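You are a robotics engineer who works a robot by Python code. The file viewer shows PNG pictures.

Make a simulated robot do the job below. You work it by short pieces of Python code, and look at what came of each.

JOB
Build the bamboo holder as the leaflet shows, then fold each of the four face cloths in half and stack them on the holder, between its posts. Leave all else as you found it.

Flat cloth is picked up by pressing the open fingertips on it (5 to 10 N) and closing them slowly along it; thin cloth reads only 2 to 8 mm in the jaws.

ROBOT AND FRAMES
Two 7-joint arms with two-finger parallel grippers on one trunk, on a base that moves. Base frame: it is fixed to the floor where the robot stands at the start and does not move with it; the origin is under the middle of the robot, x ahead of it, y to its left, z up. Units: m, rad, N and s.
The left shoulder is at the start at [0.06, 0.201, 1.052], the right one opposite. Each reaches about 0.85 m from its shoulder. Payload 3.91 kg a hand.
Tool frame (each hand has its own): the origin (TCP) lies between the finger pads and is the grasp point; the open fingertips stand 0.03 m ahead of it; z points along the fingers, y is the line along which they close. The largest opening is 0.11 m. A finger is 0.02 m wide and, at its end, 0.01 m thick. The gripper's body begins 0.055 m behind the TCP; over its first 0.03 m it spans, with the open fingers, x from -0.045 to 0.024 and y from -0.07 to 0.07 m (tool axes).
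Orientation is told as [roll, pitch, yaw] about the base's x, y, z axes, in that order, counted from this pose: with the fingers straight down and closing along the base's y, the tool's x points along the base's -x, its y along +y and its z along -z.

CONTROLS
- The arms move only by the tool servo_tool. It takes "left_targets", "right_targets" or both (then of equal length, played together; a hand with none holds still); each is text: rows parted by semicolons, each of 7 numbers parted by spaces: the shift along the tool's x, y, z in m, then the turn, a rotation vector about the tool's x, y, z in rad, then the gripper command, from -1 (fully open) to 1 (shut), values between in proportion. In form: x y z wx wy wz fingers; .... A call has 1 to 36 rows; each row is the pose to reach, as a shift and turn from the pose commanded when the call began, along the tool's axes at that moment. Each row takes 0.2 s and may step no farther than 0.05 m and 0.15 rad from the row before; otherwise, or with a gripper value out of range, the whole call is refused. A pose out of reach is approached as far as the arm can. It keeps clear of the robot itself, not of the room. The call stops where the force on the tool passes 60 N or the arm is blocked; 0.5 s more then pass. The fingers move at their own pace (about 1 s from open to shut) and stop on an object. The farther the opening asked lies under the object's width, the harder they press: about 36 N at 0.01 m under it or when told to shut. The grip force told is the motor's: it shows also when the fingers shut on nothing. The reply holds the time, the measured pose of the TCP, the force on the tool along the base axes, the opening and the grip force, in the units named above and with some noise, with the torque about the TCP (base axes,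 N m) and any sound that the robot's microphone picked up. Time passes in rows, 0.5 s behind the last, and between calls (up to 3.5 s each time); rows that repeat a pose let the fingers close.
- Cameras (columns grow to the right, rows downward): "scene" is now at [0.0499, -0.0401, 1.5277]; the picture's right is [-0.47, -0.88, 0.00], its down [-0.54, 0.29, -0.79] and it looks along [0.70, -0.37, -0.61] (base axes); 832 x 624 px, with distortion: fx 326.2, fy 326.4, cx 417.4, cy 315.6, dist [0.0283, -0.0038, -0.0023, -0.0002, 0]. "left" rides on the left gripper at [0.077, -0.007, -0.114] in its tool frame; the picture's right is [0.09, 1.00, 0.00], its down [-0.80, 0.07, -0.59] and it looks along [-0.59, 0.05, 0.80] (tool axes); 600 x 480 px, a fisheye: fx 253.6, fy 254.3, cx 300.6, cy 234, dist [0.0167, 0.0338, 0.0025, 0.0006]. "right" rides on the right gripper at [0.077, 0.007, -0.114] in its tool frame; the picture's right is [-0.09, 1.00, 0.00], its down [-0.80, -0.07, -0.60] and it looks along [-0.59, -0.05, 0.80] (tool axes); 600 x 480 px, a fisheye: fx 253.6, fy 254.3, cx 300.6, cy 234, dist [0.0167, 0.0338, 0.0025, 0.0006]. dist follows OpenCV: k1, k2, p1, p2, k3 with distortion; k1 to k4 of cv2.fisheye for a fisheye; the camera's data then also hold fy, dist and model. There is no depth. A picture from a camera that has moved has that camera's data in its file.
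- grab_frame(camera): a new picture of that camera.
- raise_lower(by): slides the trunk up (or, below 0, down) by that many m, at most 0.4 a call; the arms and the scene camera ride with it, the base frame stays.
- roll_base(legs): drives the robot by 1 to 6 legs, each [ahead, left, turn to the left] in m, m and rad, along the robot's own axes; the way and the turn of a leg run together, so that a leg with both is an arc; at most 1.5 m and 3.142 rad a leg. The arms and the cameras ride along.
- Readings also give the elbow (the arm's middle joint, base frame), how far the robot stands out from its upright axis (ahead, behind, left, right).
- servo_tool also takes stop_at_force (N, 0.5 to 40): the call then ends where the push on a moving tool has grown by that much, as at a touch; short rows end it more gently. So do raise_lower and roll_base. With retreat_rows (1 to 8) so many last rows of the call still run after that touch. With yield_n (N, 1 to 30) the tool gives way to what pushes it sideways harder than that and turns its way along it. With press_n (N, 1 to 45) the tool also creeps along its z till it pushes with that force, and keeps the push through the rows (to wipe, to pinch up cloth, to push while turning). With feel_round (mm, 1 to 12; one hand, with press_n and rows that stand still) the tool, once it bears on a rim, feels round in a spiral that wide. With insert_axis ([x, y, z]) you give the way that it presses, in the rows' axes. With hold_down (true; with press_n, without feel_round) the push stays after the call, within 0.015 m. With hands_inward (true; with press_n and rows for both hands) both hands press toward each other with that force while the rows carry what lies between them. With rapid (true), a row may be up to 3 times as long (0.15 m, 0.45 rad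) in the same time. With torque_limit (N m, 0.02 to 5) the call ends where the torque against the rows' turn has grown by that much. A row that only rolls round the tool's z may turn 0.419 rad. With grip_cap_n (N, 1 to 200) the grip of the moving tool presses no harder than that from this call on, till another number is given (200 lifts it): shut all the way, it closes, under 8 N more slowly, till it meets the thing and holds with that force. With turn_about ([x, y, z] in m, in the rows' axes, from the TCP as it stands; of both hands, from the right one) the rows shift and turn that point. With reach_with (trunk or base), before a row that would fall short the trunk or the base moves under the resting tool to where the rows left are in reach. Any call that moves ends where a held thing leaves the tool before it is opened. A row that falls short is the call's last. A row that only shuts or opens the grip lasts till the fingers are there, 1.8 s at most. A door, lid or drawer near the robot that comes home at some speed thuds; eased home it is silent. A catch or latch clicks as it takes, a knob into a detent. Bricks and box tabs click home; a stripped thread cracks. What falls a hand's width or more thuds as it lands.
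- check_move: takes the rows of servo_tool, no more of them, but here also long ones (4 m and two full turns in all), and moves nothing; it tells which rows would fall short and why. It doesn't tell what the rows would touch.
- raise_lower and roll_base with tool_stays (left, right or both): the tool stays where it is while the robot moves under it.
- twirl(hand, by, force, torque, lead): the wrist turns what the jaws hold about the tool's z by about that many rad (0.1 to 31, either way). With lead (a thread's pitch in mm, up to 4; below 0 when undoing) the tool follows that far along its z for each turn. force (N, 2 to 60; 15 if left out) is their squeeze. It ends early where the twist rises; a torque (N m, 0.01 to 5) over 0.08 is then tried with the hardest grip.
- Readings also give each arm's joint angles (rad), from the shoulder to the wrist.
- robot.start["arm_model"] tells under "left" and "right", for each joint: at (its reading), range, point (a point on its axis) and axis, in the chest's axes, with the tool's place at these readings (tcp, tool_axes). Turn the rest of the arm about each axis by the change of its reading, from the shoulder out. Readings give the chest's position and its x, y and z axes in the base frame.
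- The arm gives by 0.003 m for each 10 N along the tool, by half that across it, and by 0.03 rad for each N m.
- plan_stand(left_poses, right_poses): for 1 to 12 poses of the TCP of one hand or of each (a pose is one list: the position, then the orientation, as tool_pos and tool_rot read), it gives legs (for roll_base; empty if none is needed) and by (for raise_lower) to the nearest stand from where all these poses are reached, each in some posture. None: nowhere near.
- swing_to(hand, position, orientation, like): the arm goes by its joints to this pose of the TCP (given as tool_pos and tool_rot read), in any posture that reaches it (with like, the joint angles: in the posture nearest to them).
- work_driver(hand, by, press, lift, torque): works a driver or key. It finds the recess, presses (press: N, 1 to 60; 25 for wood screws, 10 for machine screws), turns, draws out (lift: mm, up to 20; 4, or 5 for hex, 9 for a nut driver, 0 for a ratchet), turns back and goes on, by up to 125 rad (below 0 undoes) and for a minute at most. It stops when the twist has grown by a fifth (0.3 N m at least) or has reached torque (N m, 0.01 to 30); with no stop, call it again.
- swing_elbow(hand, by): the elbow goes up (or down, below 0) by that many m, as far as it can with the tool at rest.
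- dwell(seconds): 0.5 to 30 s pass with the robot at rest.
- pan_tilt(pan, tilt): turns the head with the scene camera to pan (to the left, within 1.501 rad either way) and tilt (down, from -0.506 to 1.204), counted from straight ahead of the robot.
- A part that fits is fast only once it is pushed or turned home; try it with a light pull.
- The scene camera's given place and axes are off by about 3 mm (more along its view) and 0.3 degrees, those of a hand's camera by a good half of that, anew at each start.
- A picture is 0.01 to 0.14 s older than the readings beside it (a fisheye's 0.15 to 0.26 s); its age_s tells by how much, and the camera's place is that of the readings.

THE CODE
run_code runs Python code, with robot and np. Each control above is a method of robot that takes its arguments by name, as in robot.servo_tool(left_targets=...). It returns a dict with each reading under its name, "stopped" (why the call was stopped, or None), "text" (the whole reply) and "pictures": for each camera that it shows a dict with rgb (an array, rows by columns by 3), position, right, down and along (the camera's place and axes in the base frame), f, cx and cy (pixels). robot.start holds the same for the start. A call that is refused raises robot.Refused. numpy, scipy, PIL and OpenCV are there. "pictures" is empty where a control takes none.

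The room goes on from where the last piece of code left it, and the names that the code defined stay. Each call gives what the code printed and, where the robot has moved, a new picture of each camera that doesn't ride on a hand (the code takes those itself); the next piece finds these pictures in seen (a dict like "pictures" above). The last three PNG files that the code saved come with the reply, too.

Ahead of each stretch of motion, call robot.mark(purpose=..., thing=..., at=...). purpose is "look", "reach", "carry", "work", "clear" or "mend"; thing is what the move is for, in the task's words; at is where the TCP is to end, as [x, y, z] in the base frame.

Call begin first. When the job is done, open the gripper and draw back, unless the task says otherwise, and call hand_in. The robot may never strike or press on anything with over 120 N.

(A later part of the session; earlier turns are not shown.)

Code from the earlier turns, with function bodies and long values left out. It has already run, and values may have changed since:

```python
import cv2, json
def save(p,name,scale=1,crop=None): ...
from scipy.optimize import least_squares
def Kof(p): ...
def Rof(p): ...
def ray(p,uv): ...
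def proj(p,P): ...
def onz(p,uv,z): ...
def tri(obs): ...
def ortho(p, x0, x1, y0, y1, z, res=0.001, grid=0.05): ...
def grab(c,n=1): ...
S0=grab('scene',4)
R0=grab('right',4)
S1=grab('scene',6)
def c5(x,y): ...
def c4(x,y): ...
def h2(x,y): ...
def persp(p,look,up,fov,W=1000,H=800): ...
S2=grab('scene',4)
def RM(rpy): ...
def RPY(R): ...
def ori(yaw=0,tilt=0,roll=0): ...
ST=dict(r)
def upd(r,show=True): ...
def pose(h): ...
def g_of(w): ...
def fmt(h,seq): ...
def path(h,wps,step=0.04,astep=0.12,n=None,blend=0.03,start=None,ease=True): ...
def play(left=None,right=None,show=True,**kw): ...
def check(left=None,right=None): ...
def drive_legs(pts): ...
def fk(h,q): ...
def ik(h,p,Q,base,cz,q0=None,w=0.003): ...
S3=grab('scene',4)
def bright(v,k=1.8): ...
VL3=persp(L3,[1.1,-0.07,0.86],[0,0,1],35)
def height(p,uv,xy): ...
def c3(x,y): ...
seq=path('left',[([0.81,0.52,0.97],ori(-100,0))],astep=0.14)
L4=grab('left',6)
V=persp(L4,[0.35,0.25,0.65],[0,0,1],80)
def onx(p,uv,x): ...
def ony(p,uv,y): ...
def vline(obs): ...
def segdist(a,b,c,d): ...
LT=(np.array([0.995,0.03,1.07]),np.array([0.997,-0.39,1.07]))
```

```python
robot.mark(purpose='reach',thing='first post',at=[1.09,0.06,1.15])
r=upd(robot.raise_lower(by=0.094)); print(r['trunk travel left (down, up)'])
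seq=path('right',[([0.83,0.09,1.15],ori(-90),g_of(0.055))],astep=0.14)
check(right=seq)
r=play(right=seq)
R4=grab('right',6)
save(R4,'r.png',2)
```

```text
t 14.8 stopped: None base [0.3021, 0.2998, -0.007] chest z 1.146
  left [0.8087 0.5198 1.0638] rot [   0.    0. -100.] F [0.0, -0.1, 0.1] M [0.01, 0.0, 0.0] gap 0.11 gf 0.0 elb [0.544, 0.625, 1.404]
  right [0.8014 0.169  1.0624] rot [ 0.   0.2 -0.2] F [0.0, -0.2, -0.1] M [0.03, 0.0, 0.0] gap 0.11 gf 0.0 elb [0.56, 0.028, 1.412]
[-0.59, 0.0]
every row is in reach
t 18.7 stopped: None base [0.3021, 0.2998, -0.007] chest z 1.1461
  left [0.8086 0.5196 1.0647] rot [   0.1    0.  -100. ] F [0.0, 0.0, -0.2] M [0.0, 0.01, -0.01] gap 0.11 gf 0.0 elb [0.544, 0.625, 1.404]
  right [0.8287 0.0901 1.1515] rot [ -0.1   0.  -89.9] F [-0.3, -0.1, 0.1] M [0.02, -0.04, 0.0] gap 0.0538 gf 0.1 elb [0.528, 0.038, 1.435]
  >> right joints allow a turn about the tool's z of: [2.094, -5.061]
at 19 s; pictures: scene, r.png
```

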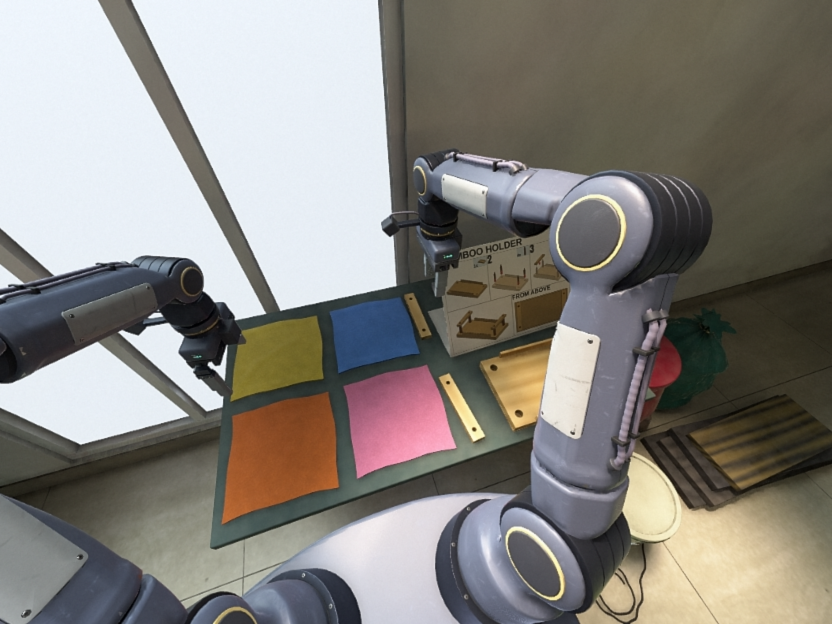

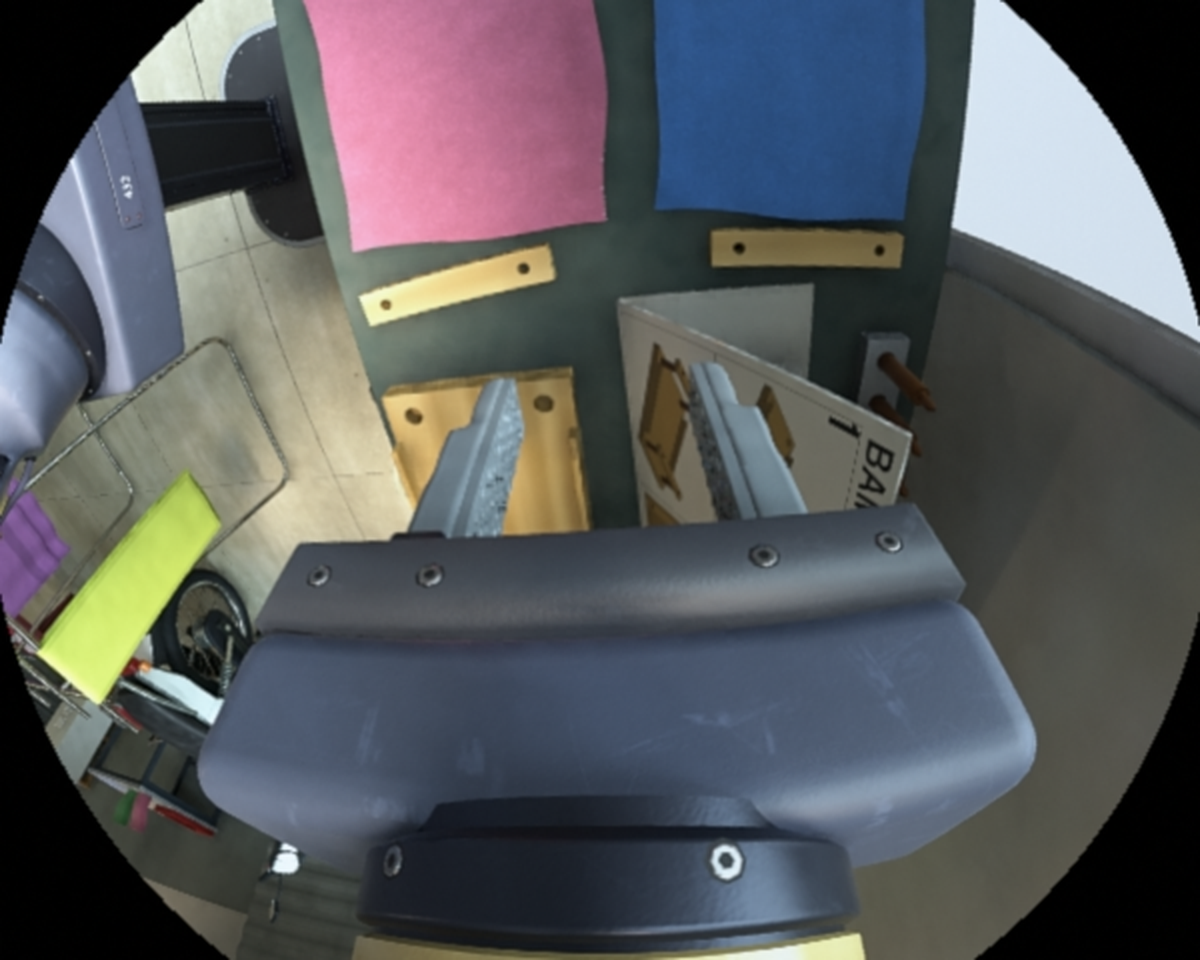

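```python
S4=grab('scene',6)
for z in (0.1,0.15,0.2,0.25,0.3):
    print(z,'base sides',onz(R4,[h2(270,25),h2(305,245),h2(222,80),h2(246,200)],z).round(3).tolist(),'col foot',onz(R4,[h2(275,98),h2(288,178)],z).round(3).tolist())
print('plate corner',ony(R4,[h2(184,345)],0.075))
print('post1 tip',tri([(VL3,(447,280)),(R4,h2(932,407))]),'foot',tri([(VL3,(449,488)),(R4,h2(886,362))]))
print('leaflet TL',tri([(S1,c5(165,85)),(S0,c4(67,198)),(R4,h2(912,433))]))
save(bright(persp(R4,[0.35,0.28,0.6],[0,0,1],70),1.4),'a.png')
save(ortho(R4,0.55,1.25,-0.3,0.35,0.82,0.0006,0.05),'b.png')
```

```text
0.1 base sides [[0.133, 0.575, 0.1], [0.087, 0.049, 0.1], [-0.027, 0.497, 0.1], [-0.049, 0.2, 0.1]] col foot [[0.106, 0.411, 0.1], [0.09, 0.22, 0.1]]
0.15 base sides [[0.163, 0.558, 0.15], [0.119, 0.054, 0.15], [0.01, 0.483, 0.15], [-0.011, 0.199, 0.15]] col foot [[0.137, 0.4, 0.15], [0.122, 0.218, 0.15]]
0.2 base sides [[0.193, 0.54, 0.2], [0.151, 0.059, 0.2], [0.047, 0.469, 0.2], [0.027, 0.198, 0.2]] col foot [[0.169, 0.39, 0.2], [0.154, 0.215, 0.2]]
0.25 base sides [[0.223, 0.523, 0.25], [0.183, 0.064, 0.25], [0.084, 0.455, 0.25], [0.065, 0.196, 0.25]] col foot [[0.2, 0.38, 0.25], [0.185, 0.213, 0.25]]
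0.3 base sides [[0.253, 0.505, 0.3], [0.215, 0.069, 0.3], [0.121, 0.441, 0.3], [0.103, 0.195, 0.3]] col foot [[0.231, 0.369, 0.3], [0.217, 0.211, 0.3]]
plate corner [[0.4398 0.075  0.9075]]
post1 tip (array([ 1.1124, -0.0458,  0.9187]), [array([0.1, 0. ]), array([0., 0.])]) foot (array([ 1.114 , -0.0481,  0.8213]), [array([-0.1, -0. ]), array([-0.,  0.])])
leaflet TL (array([0.986 , 0.0295, 1.0694]), [array([-0.2,  0.4]), array([-0.2,  0.1]), array([0.7, 1.4])])
at 19 s; pictures: a.png, b.png
```

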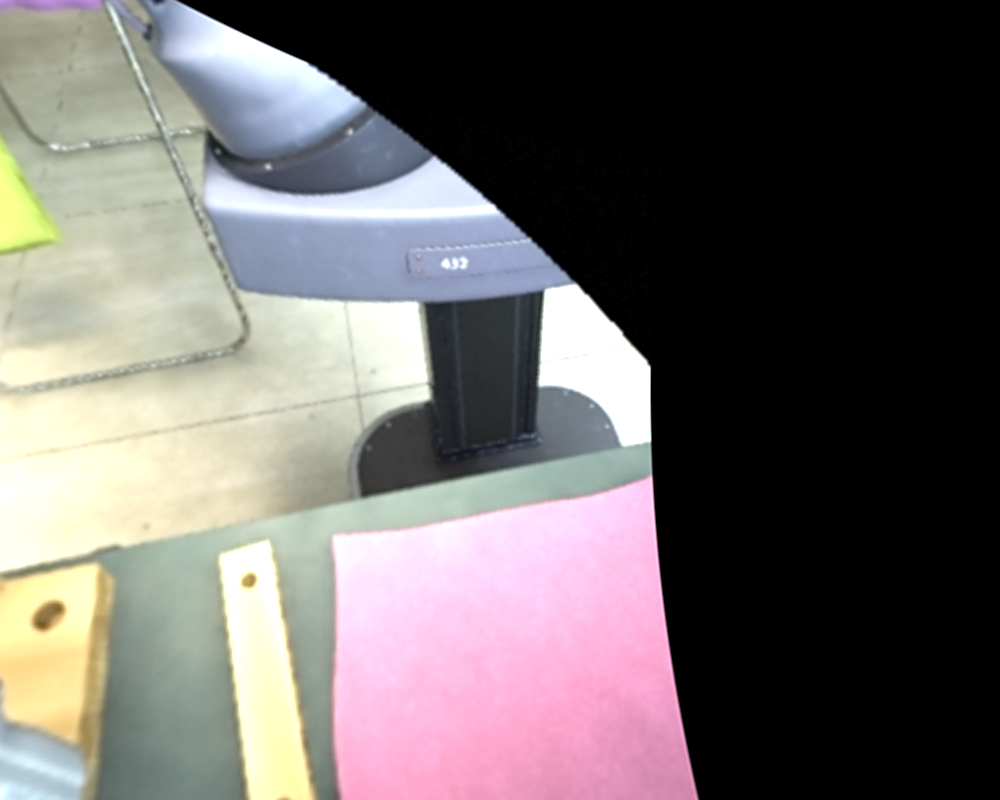

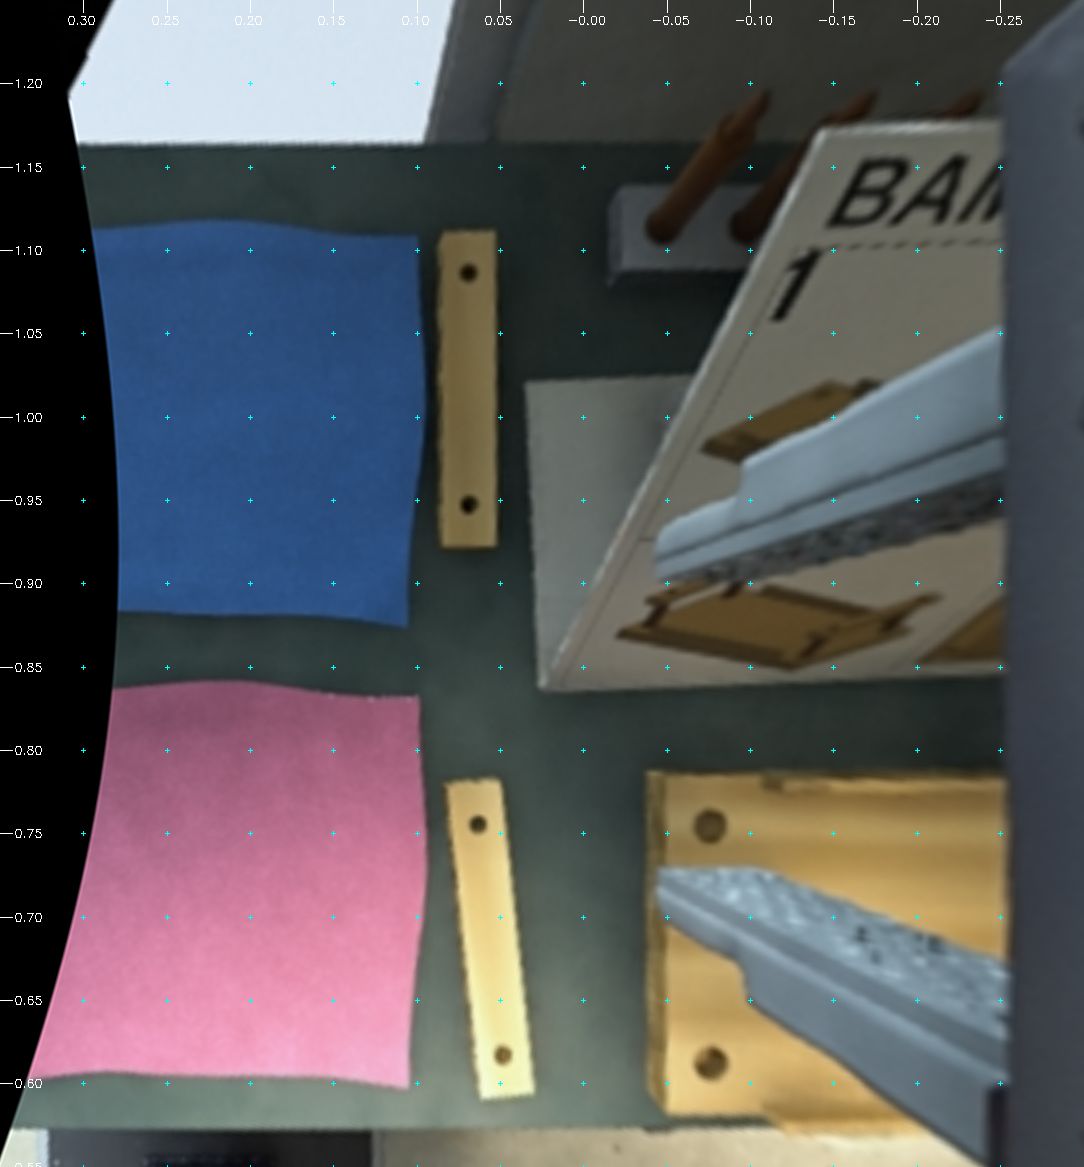

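```python
robot.mark(purpose='reach',thing='first post',at=[1.077,0.045,1.15])
r=upd(robot.roll_base(legs=drive_legs([(0.55,0.255,0.0)])))
R5=grab('right',8)
save(bright(R5,1.6),'r.png',2)
save(bright(ortho(R5,0.95,1.28,-0.35,0.1,0.919,0.0005,0.05),2),'b.png')
```

```text
t 21.1 stopped: None base [0.5565, 0.2554, 0.009] chest z 1.1461
  left [1.0554 0.48   1.065 ] rot [  0.1   0.  -99.6] F [0.0, -0.3, 0.0] M [0.04, -0.01, 0.0] gap 0.11 gf 0.0 elb [0.79, 0.583, 1.404]
  right [1.0784 0.0506 1.1514] rot [ -0.1   0.  -89.5] F [-0.1, -0.2, 0.2] M [0.03, 0.0, 0.0] gap 0.0538 gf 0.1 elb [0.779, -0.004, 1.435]
Traceback (most recent call last):
  File "code17", line 6, in <module>
    save(bright(ortho(R5,0.95,1.28,-0.35,0.1,0.919,0.0005,0.05),2),'b.png')
         ~~~~~~^^^^^^^^^^^^^^^^^^^^^^^^^^^^^^^^^^^^^^^^^^^^^^^^^^^
  File "code10", line 4, in bright
    v=dict(v); v['rgb']=np.clip(255*(v['rgb']/255.*k)**0.85,0,255).astype(np.uint8); return v
ValueError: dictionary update sequence element #0 has length 900; 2 is required
at 21 s; pictures: scene, r.png
```

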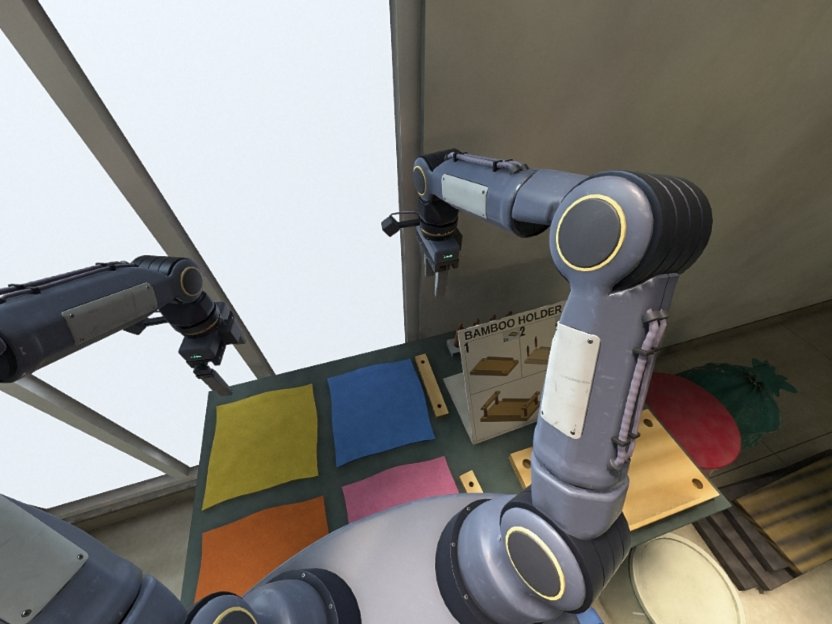

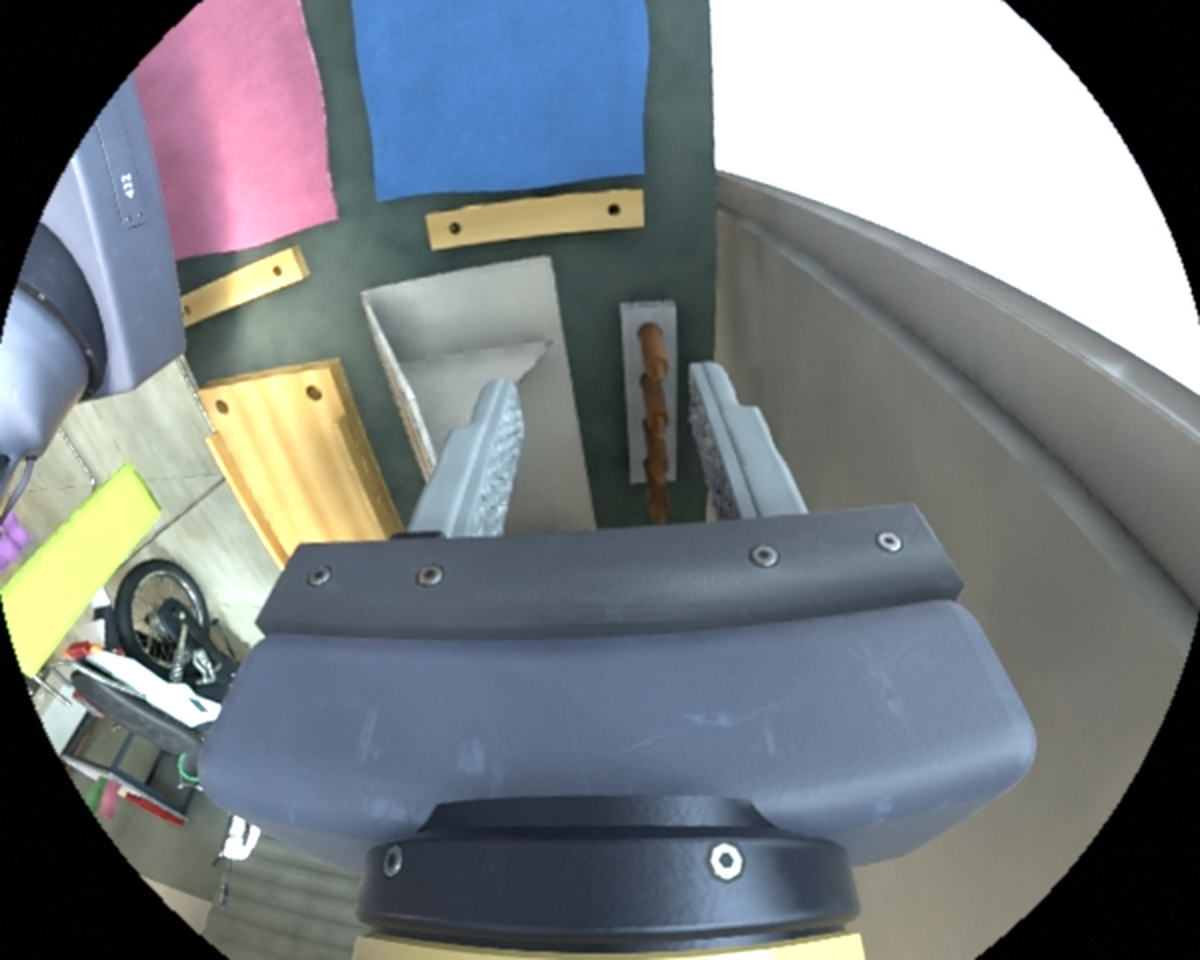

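```python
S5=grab('scene',6)
print('window edge',vline([(R5,h2(1100,340)),(R4,h2(1150,320)),(S5,(397,150))]))
print('frame/wall',vline([(R5,h2(1100,555)),(R4,h2(1150,395)),(S5,(424,100))]))
V5=persp(R5,[1.113,-0.12,0.86],[0,0,1],35); save(bright(V5,2.5),'a.png')
save(bright(S5,2),'b.png',8,(430,290,550,370))
```

```text
window edge [1.291  0.0664]
frame/wall [1.23   0.0299]
at 21 s; pictures: a.png, b.png
```

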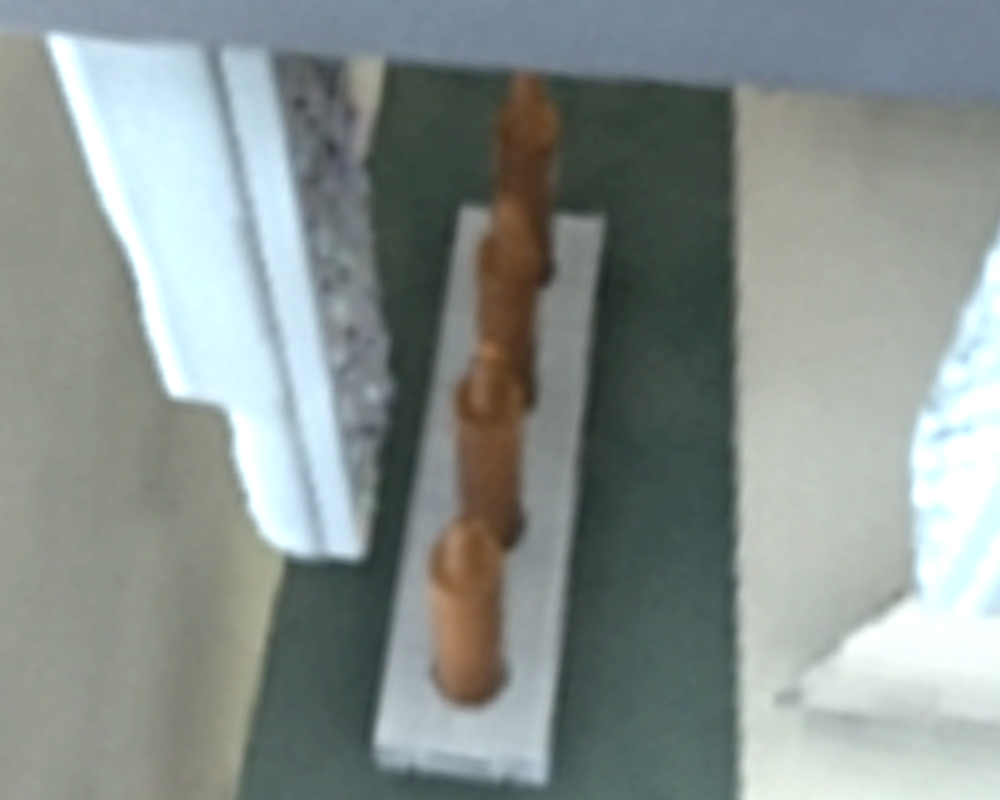

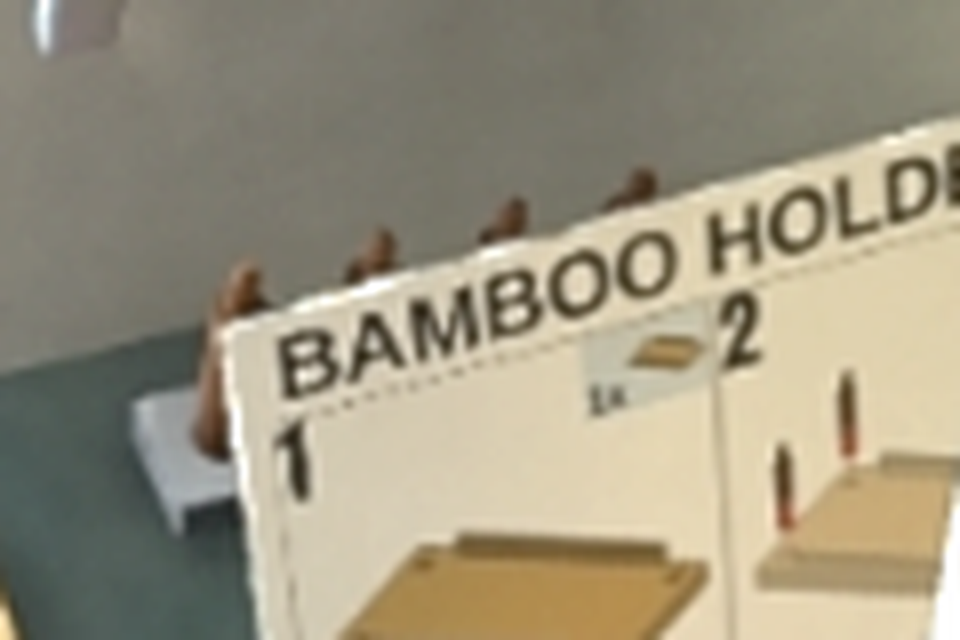

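```python
c=onz(V5,[(374,742),(550,755),(462,207),(604,215)],0.821); print(c, c.mean(0))
print('foot1',onz(V5,[(470,672)],0.821))
print('shoulders',onz(V5,[(466,560),(489,398),(509,258),(528,128)],0.896))
def c8(x,y): return (430+(x+.5)/8-.5,290+(y+.5)/8-.5)
print('tips S5',onz(S5,[c8(247,270),c8(382,240),c8(514,208),c8(642,180)],0.918))
print(tri([(V5,(462,532)),(VL3,(447,282)),(R4,h2(932,407)),(S5,c8(247,270))]))
robot.mark(purpose='reach',thing='first post',at=[1.113,-0.047,0.885])
seq=path('right',[([1.113,-0.02,1.09],ori(-90),g_of(0.045)),([1.113,-0.047,0.975],ori(-90))])
check(right=seq)
r=play(right=seq)
R6=grab('right',8); save(bright(R6,1.8),'r.png',2)
V6=persp(R6,[1.113,-0.06,0.87],[0,0,1],45); save(bright(V6,2.5),'a.png')
print('clear',segdist(np.array(ST['right_elbow']),pose('right')[0]+[0,0,0.205],*LT))
```

```text
[[ 1.139  -0.0235  0.821 ]
 [ 1.0877 -0.0254  0.821 ]
 [ 1.1383 -0.2224  0.821 ]
 [ 1.0877 -0.2245  0.821 ]] [ 1.1132 -0.124   0.821 ]
foot1 [[ 1.1138 -0.0482  0.821 ]]
shoulders [[ 1.1137 -0.0489  0.896 ]
 [ 1.1136 -0.0984  0.896 ]
 [ 1.1134 -0.1464  0.896 ]
 [ 1.113  -0.1962  0.896 ]]
tips S5 [[ 1.116  -0.0482  0.918 ]
 [ 1.115  -0.098   0.918 ]
 [ 1.1151 -0.1481  0.918 ]
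 [ 1.1139 -0.197   0.918 ]]
(array([ 1.1141, -0.0471,  0.9177]), [array([-0. , -3.9]), array([-1.6, -0.5]), array([0.3, 0.3]), array([-0.1,  0.7])])
every row is in reach
t 23.1 stopped: None base [0.5564, 0.2554, 0.009] chest z 1.1461
  left [1.0553 0.4798 1.0651] rot [  0.1   0.1 -99.6] F [0.0, -0.3, -0.2] M [0.04, 0.0, 0.0] gap 0.11 gf 0.1 elb [0.789, 0.584, 1.404]
  right [ 1.1129 -0.0473  0.9751] rot [  0.   0. -90.] F [-0.1, 0.0, 0.2] M [0.0, -0.02, 0.0] gap 0.0459 gf 0.1 elb [0.857, -0.034, 1.363]
  >> right joints allow a turn about the tool's z of: [2.269, -4.887]
clear 0.1579307403772442
at 23 s; pictures: scene, r.png, a.png
```

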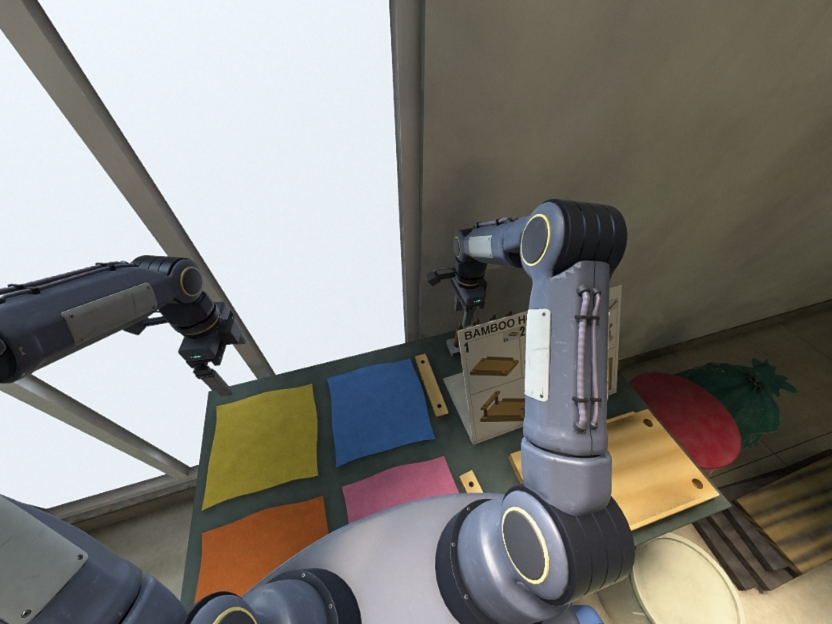

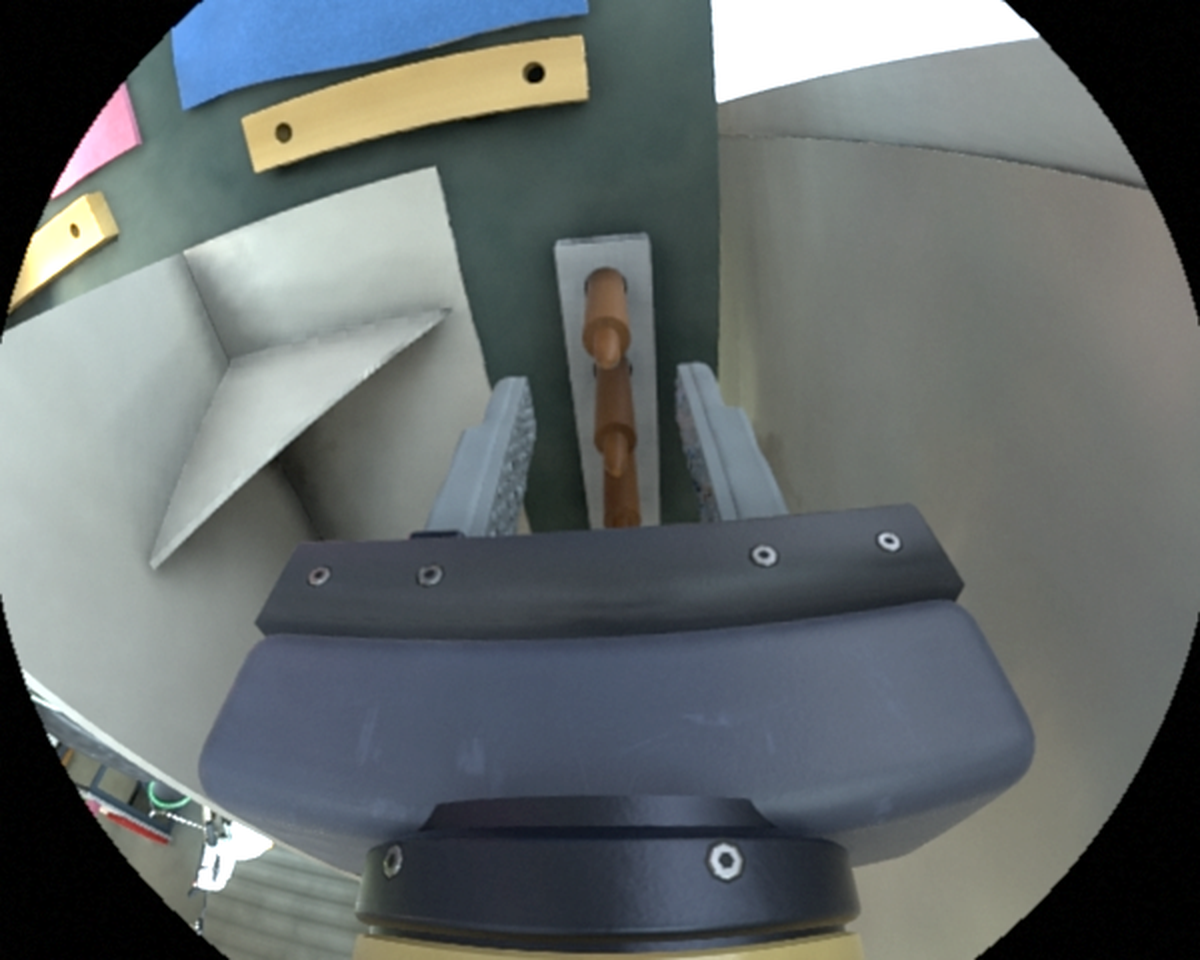

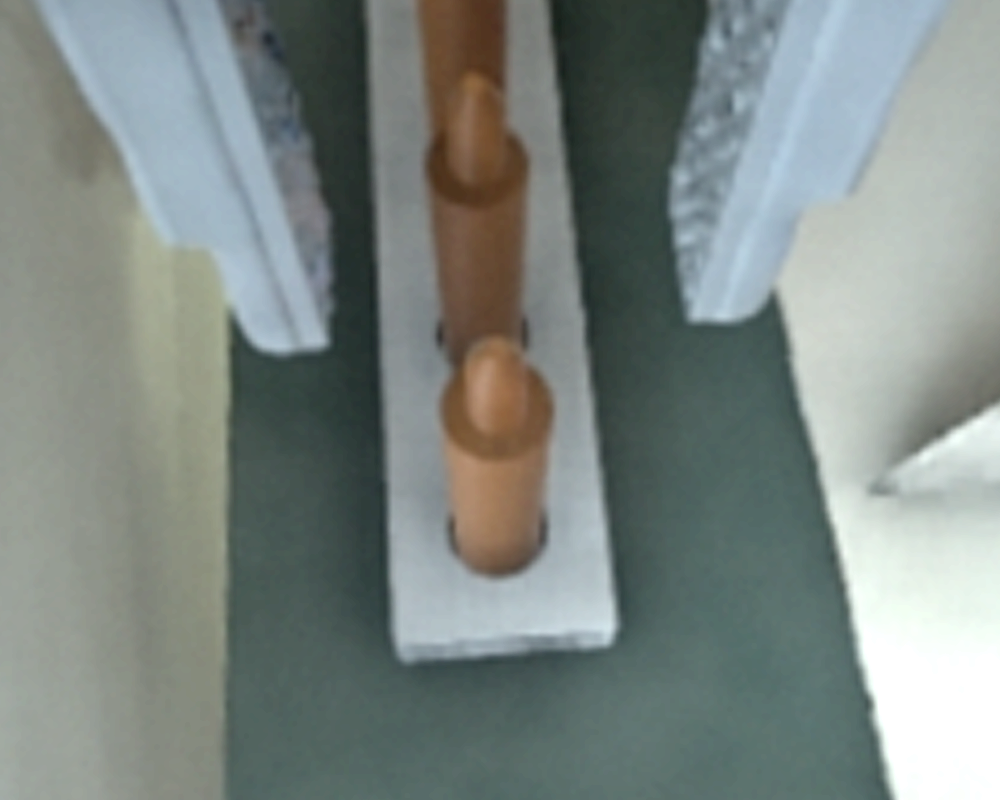

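```python
print('sh1',tri([(V6,(497,410)),(V5,(466,560)),(VL3,(447,330))]), onz(V6,[(497,410),(477,160)],0.896))
print('foot1',onz(V6,[(497,531),(483,335)],0.821))
print('diam',np.linalg.norm(np.array([1.113,-0.048,0.896])-R6['position'])*111/V6['f'], np.linalg.norm(np.array([1.113,-0.048,0.905])-R6['position'])*61/V6['f'])
p,Q=pose('right')
ft=onz(V6,[(330,347),(688,320)],p[2]-0.03); print((ft-p)@Q)
print('rail holes',tri([(R6,h2(534,73)),(R5,h2(614,209)),(R4,h2(879,250))]),tri([(R6,h2(283,133)),(R5,h2(455,228)),(R4,h2(739,247))]))
```

```text
sh1 (array([ 1.1142, -0.0484,  0.8955]), [array([ 1.3, -3.5]), array([-1.9,  2.6]), array([ 0.4, -0.1])]) [[ 1.1145 -0.0475  0.896 ]
 [ 1.1145 -0.0987  0.896 ]]
foot1 [[ 1.1146 -0.0475  0.821 ]
 [ 1.1144 -0.0977  0.821 ]]
diam 0.019269863555049723 0.010169477217655105
[[ 0.0088  0.0243  0.03  ]
 [ 0.0084 -0.0235  0.03  ]]
rail holes (array([1.0892, 0.0679, 0.8145]), [array([-0.1, -0.1]), array([0.1, 0.1]), array([-0.1,  0. ])]) (array([0.9486, 0.0677, 0.8154]), [array([ 0. , -0.4]), array([ 0. , -0.3]), array([-0.1,  0.5])])
at 23 s; pictures: none, as the robot has not moved
```

```python
Y=ori(-90)
def hold(row,n,g=None): return [(row[0],row[1],row[2] if g is None else g)]*n
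robot.mark(purpose='reach',thing='first post',at=[1.114,-0.048,0.885])
seq=path('right',[([1.114,-0.048,0.885],Y)],step=0.03)
seq+=hold(seq[-1],1)+hold(seq[-1],1,1.0)
r=play(right=seq)
print('clear',segdist(np.array(ST['right_elbow']),pose('right')[0]+[0,0,0.205],*LT))
R7=grab('right',4); save(bright(R7,1.8),'r.png',2)
```

```text
t 25.6 stopped: None base [0.5564, 0.2554, 0.009] chest z 1.146
  left [1.0554 0.4798 1.065 ] rot [  0.1   0.1 -99.6] F [0.2, -0.2, -0.2] M [0.02, 0.01, 0.0] gap 0.11 gf 0.1 elb [0.789, 0.584, 1.404]
  right [ 1.1145 -0.0475  0.8849] rot [ -0.1   0.  -90. ] F [-0.2, 0.1, 0.1] M [0.0, -0.03, 0.01] gap 0.0187 gf 35.5 elb [0.893, -0.034, 1.313]
  >> right joints allow a turn about the tool's z of: [2.094, -5.061]
clear 0.09863280464559002
at 26 s; pictures: scene, r.png
```

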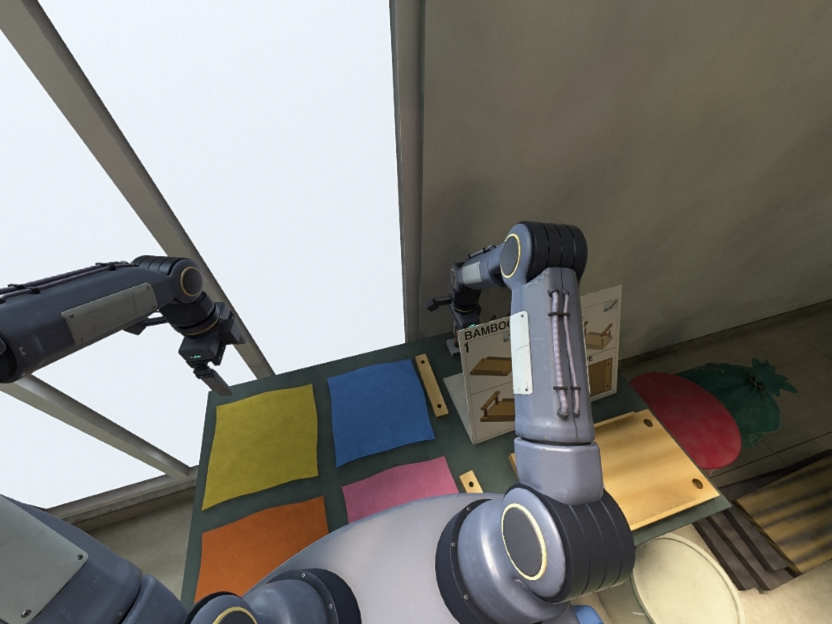

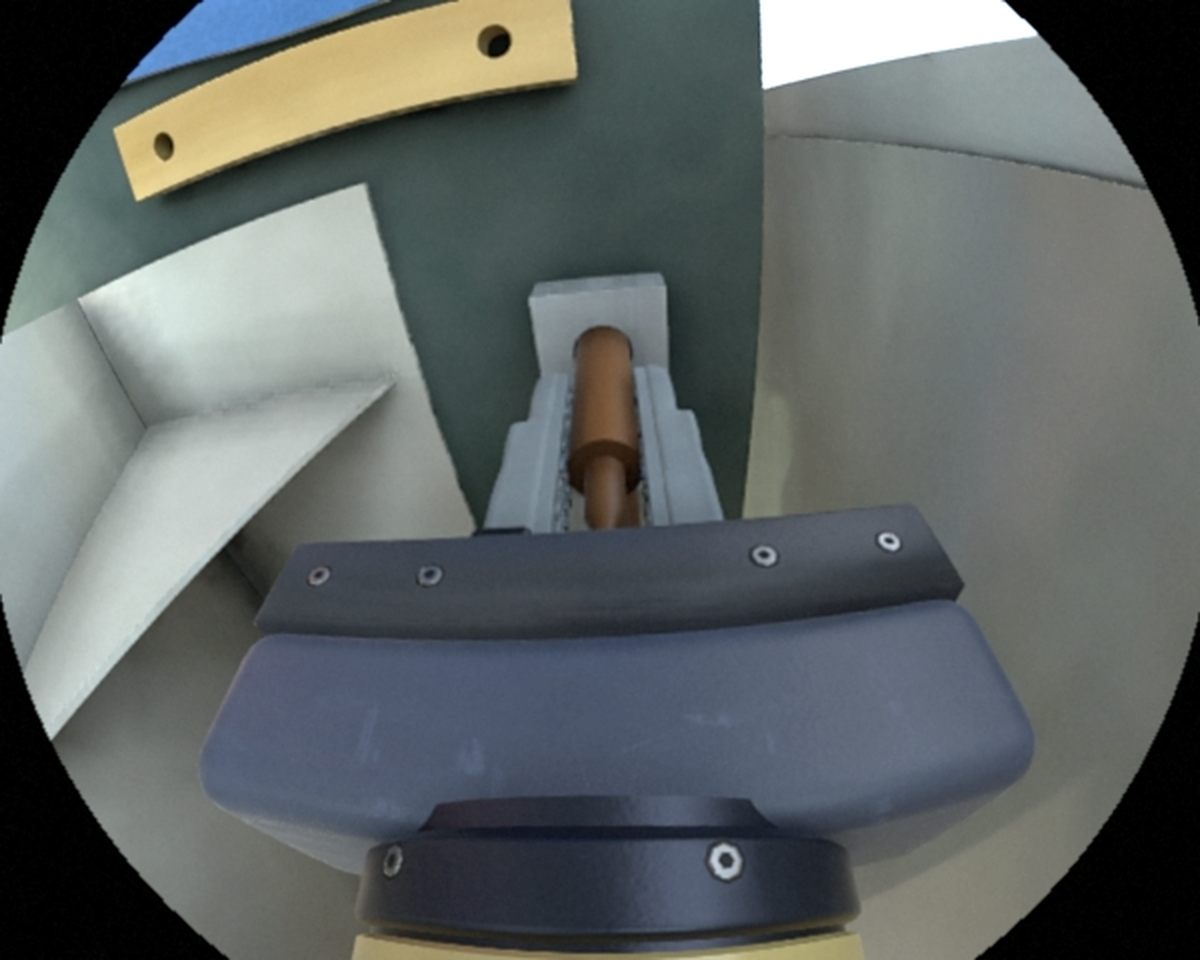

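```python
print('FR',tri([(S1,c5(860,775)),(S5,(648,422.3))]), onz(S1,[c5(860,775),c5(927,993),c5(239,667),c5(228,857)],0.828))
robot.mark(purpose='carry',thing='first post, to the far right hole of the base board',at=[0.756,-0.40,0.89])
a=path('right',[([1.1143,-0.0477,0.92],Y)],n=3,ease=False)
seq=a+path('right',[([1.112,-0.05,1.20],Y),([0.95,-0.2,1.20],Y),([0.756,-0.385,1.0],Y),([0.756,-0.385,0.96],Y)],start=a[-1],step=0.045,blend=0.04)
print(len(seq)); check(right=seq)
r=play(right=seq)
R8=grab('right',8); save(R8,'r.png',2)
V8=persp(R8,[0.756,-0.40,0.85],[0,0,1],40); save(V8,'a.png')
```

```text
FR (array([ 0.7555, -0.3979,  0.8337]), [array([ 0.3, -0.1]), array([-0.2,  0.2])]) [[ 0.7607 -0.4005  0.828 ]
 [ 0.6202 -0.4019  0.828 ]
 [ 0.7612 -0.0709  0.828 ]
 [ 0.6195 -0.0724  0.828 ]]
24
every row is in reach
t 31.4 stopped: None base [0.5564, 0.2554, 0.009] chest z 1.1466
  left [1.0554 0.4789 1.0652] rot [  0.1   0.1 -99.6] F [0.1, -0.1, -0.1] M [0.0, 0.0, 0.0] gap 0.11 gf 0.0 elb [0.791, 0.583, 1.404]
  right [ 0.7558 -0.3857  0.9586] rot [ -0.1   0.  -90. ] F [-0.1, -0.2, 0.0] M [0.02, -0.02, 0.0] gap 0.0187 gf 36.0 elb [0.714, -0.165, 1.383]
  >> right joints allow a turn about the tool's z of: [3.316, -4.014]
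at 31 s; pictures: scene, r.png, a.png
```

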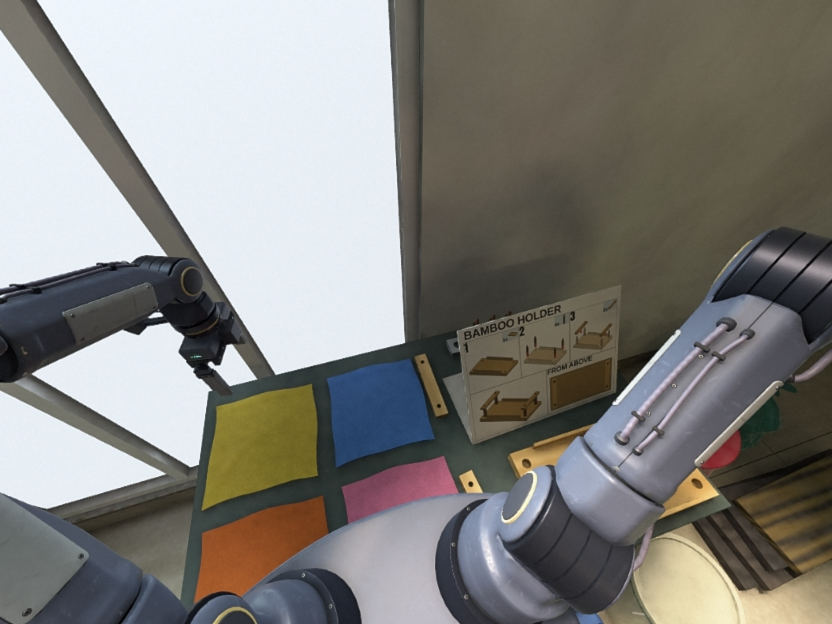

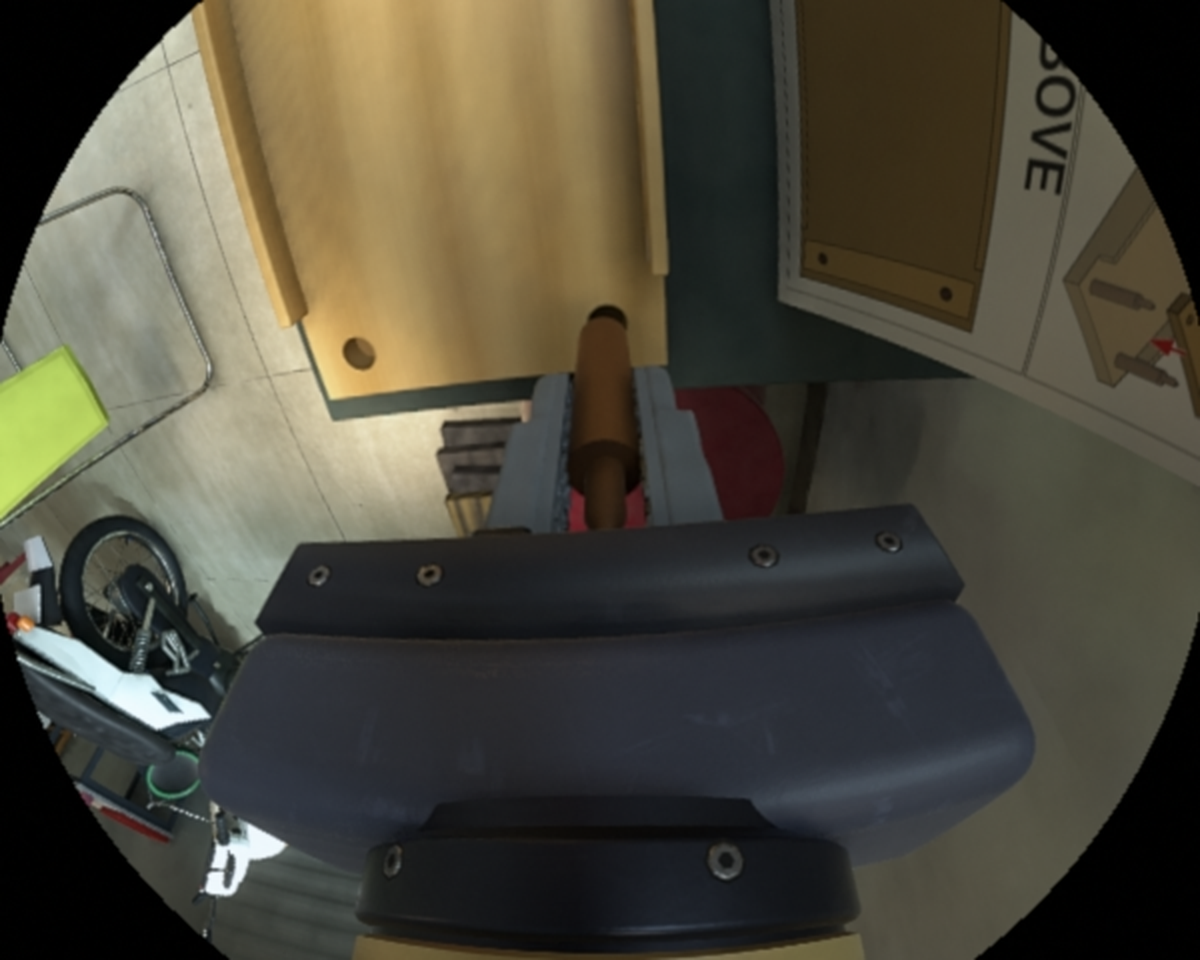

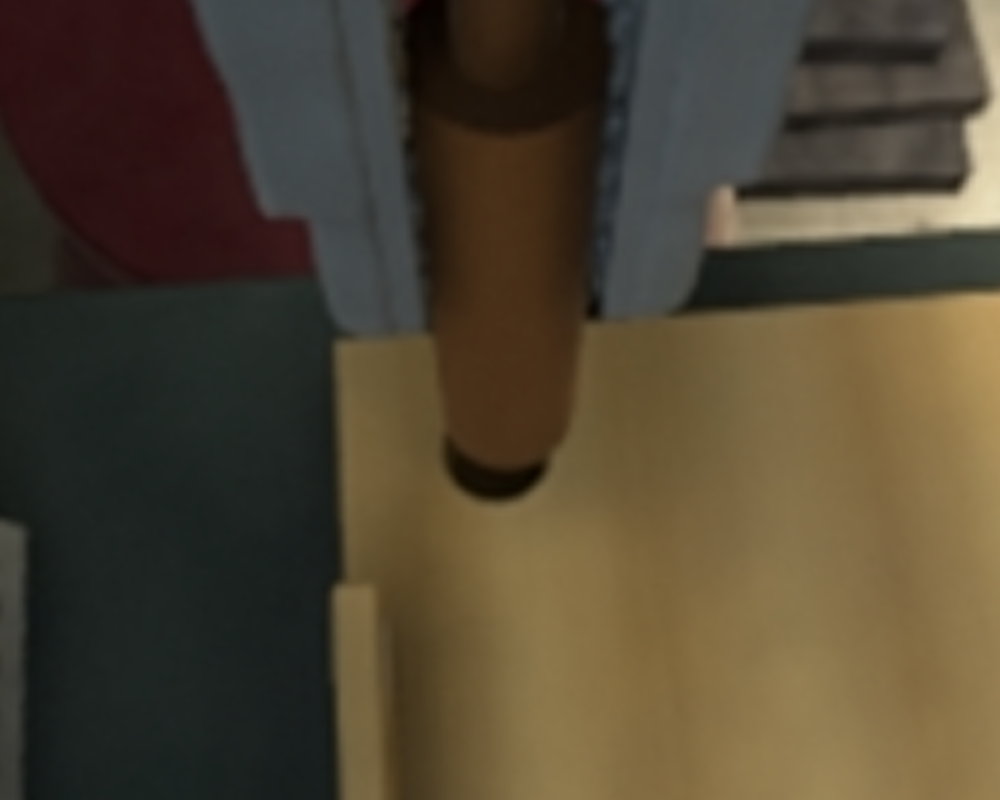

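```python
S6=grab('scene',8); save(bright(S6,1.2),'b.png',6,(445,275,635,450))
def circ(p,c,z,r0=0.0105,angs=None,w=0.004,sign=1,it=3):
    """fit a circle (dark inside if sign=1) on plane z"""
    c=np.array(c[:2],float); g=cv2.GaussianBlur(p['rgb'].astype(np.float32).mean(2),(0,0),0.3)
    A=np.radians(np.arange(0,360,8) if angs is None else angs); r=r0
    for _ in range(it):
        rs=np.linspace(r-w,r+w,61); pts=[]
        for a in A:
            d=np.array([np.cos(a),np.sin(a)]); P=c+rs[:,None]*d
            uv=proj(p,np.c_[P,np.full(len(P),z)]).astype(np.float32)
            v=cv2.remap(g,uv[:,0][None],uv[:,1][None],cv2.INTER_CUBIC)[0]
            gr=np.maximum(sign*np.gradient(np.convolve(np.pad(v,3,'edge'),np.ones(7)/7,'valid')),0)**3
            if gr.sum()>0: pts.append(c+d*(gr@rs/gr.sum()))
        pts=np.array(pts)
        s=least_squares(lambda x:np.linalg.norm(pts-x[:2],axis=1)-x[2],[*c,r],loss='soft_l1',f_scale=0.0002)
        c=s.x[:2]; r=s.x[2]; w=max(w*0.8,0.0025)
    return np.r_[c,z,r,np.std(s.fun)]
for z in (0.824,0.828,0.832):
    a=circ(R8,onz(R8,[h2(359,353)],z)[0],z); b=circ(R8,onz(V8,[(496,451)],z)[0],z,angs=np.arange(5,170,6))
    print(z,a,b,np.linalg.norm(a[:2]-b[:2]))
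print('NR',tri([(R8,h2(359,353)),(R0,h2(267,498)),(S1,c5(927,993)),(S0,c4(861,575))]))
# post in hand
p,Q=pose('right')
for zb in (0.08,0.085): print(zb,(onz(V8,[(508,470),(447,420),(572,420)],p[2]-zb)-p)@Q)
save(ortho(R8,0.56,0.82,-0.47,-0.25,0.828,0.00025,0.02),'a.png')
```

```text
0.824 [ 0.6153 -0.4005  0.824   0.0103  0.0001] [ 0.7567 -0.4003  0.824   0.0104  0.0001] 0.14142032997574513
0.828 [ 0.6176 -0.399   0.828   0.0101  0.0001] [ 0.7568 -0.3988  0.828   0.0102  0.0001] 0.1391573642792455
0.832 [ 0.62   -0.3975  0.832   0.01    0.0001] [ 0.7569 -0.3973  0.832   0.01    0.0001] 0.13689614820461718
NR (array([ 0.6179, -0.3995,  0.8277]), [array([0.3, 0.5]), array([-0.8,  1.4]), array([-1. ,  0.7]), array([-0.1,  0.1])])
0.08 [[ 0.0089  0.0009  0.08  ]
 [ 0.0001  0.0096  0.08  ]
 [ 0.0015 -0.0095  0.08  ]]
0.085 [[ 0.0071  0.0008  0.085 ]
 [-0.0019  0.0096  0.085 ]
 [-0.0004 -0.0099  0.085 ]]
at 31 s; pictures: b.png, a.png
```

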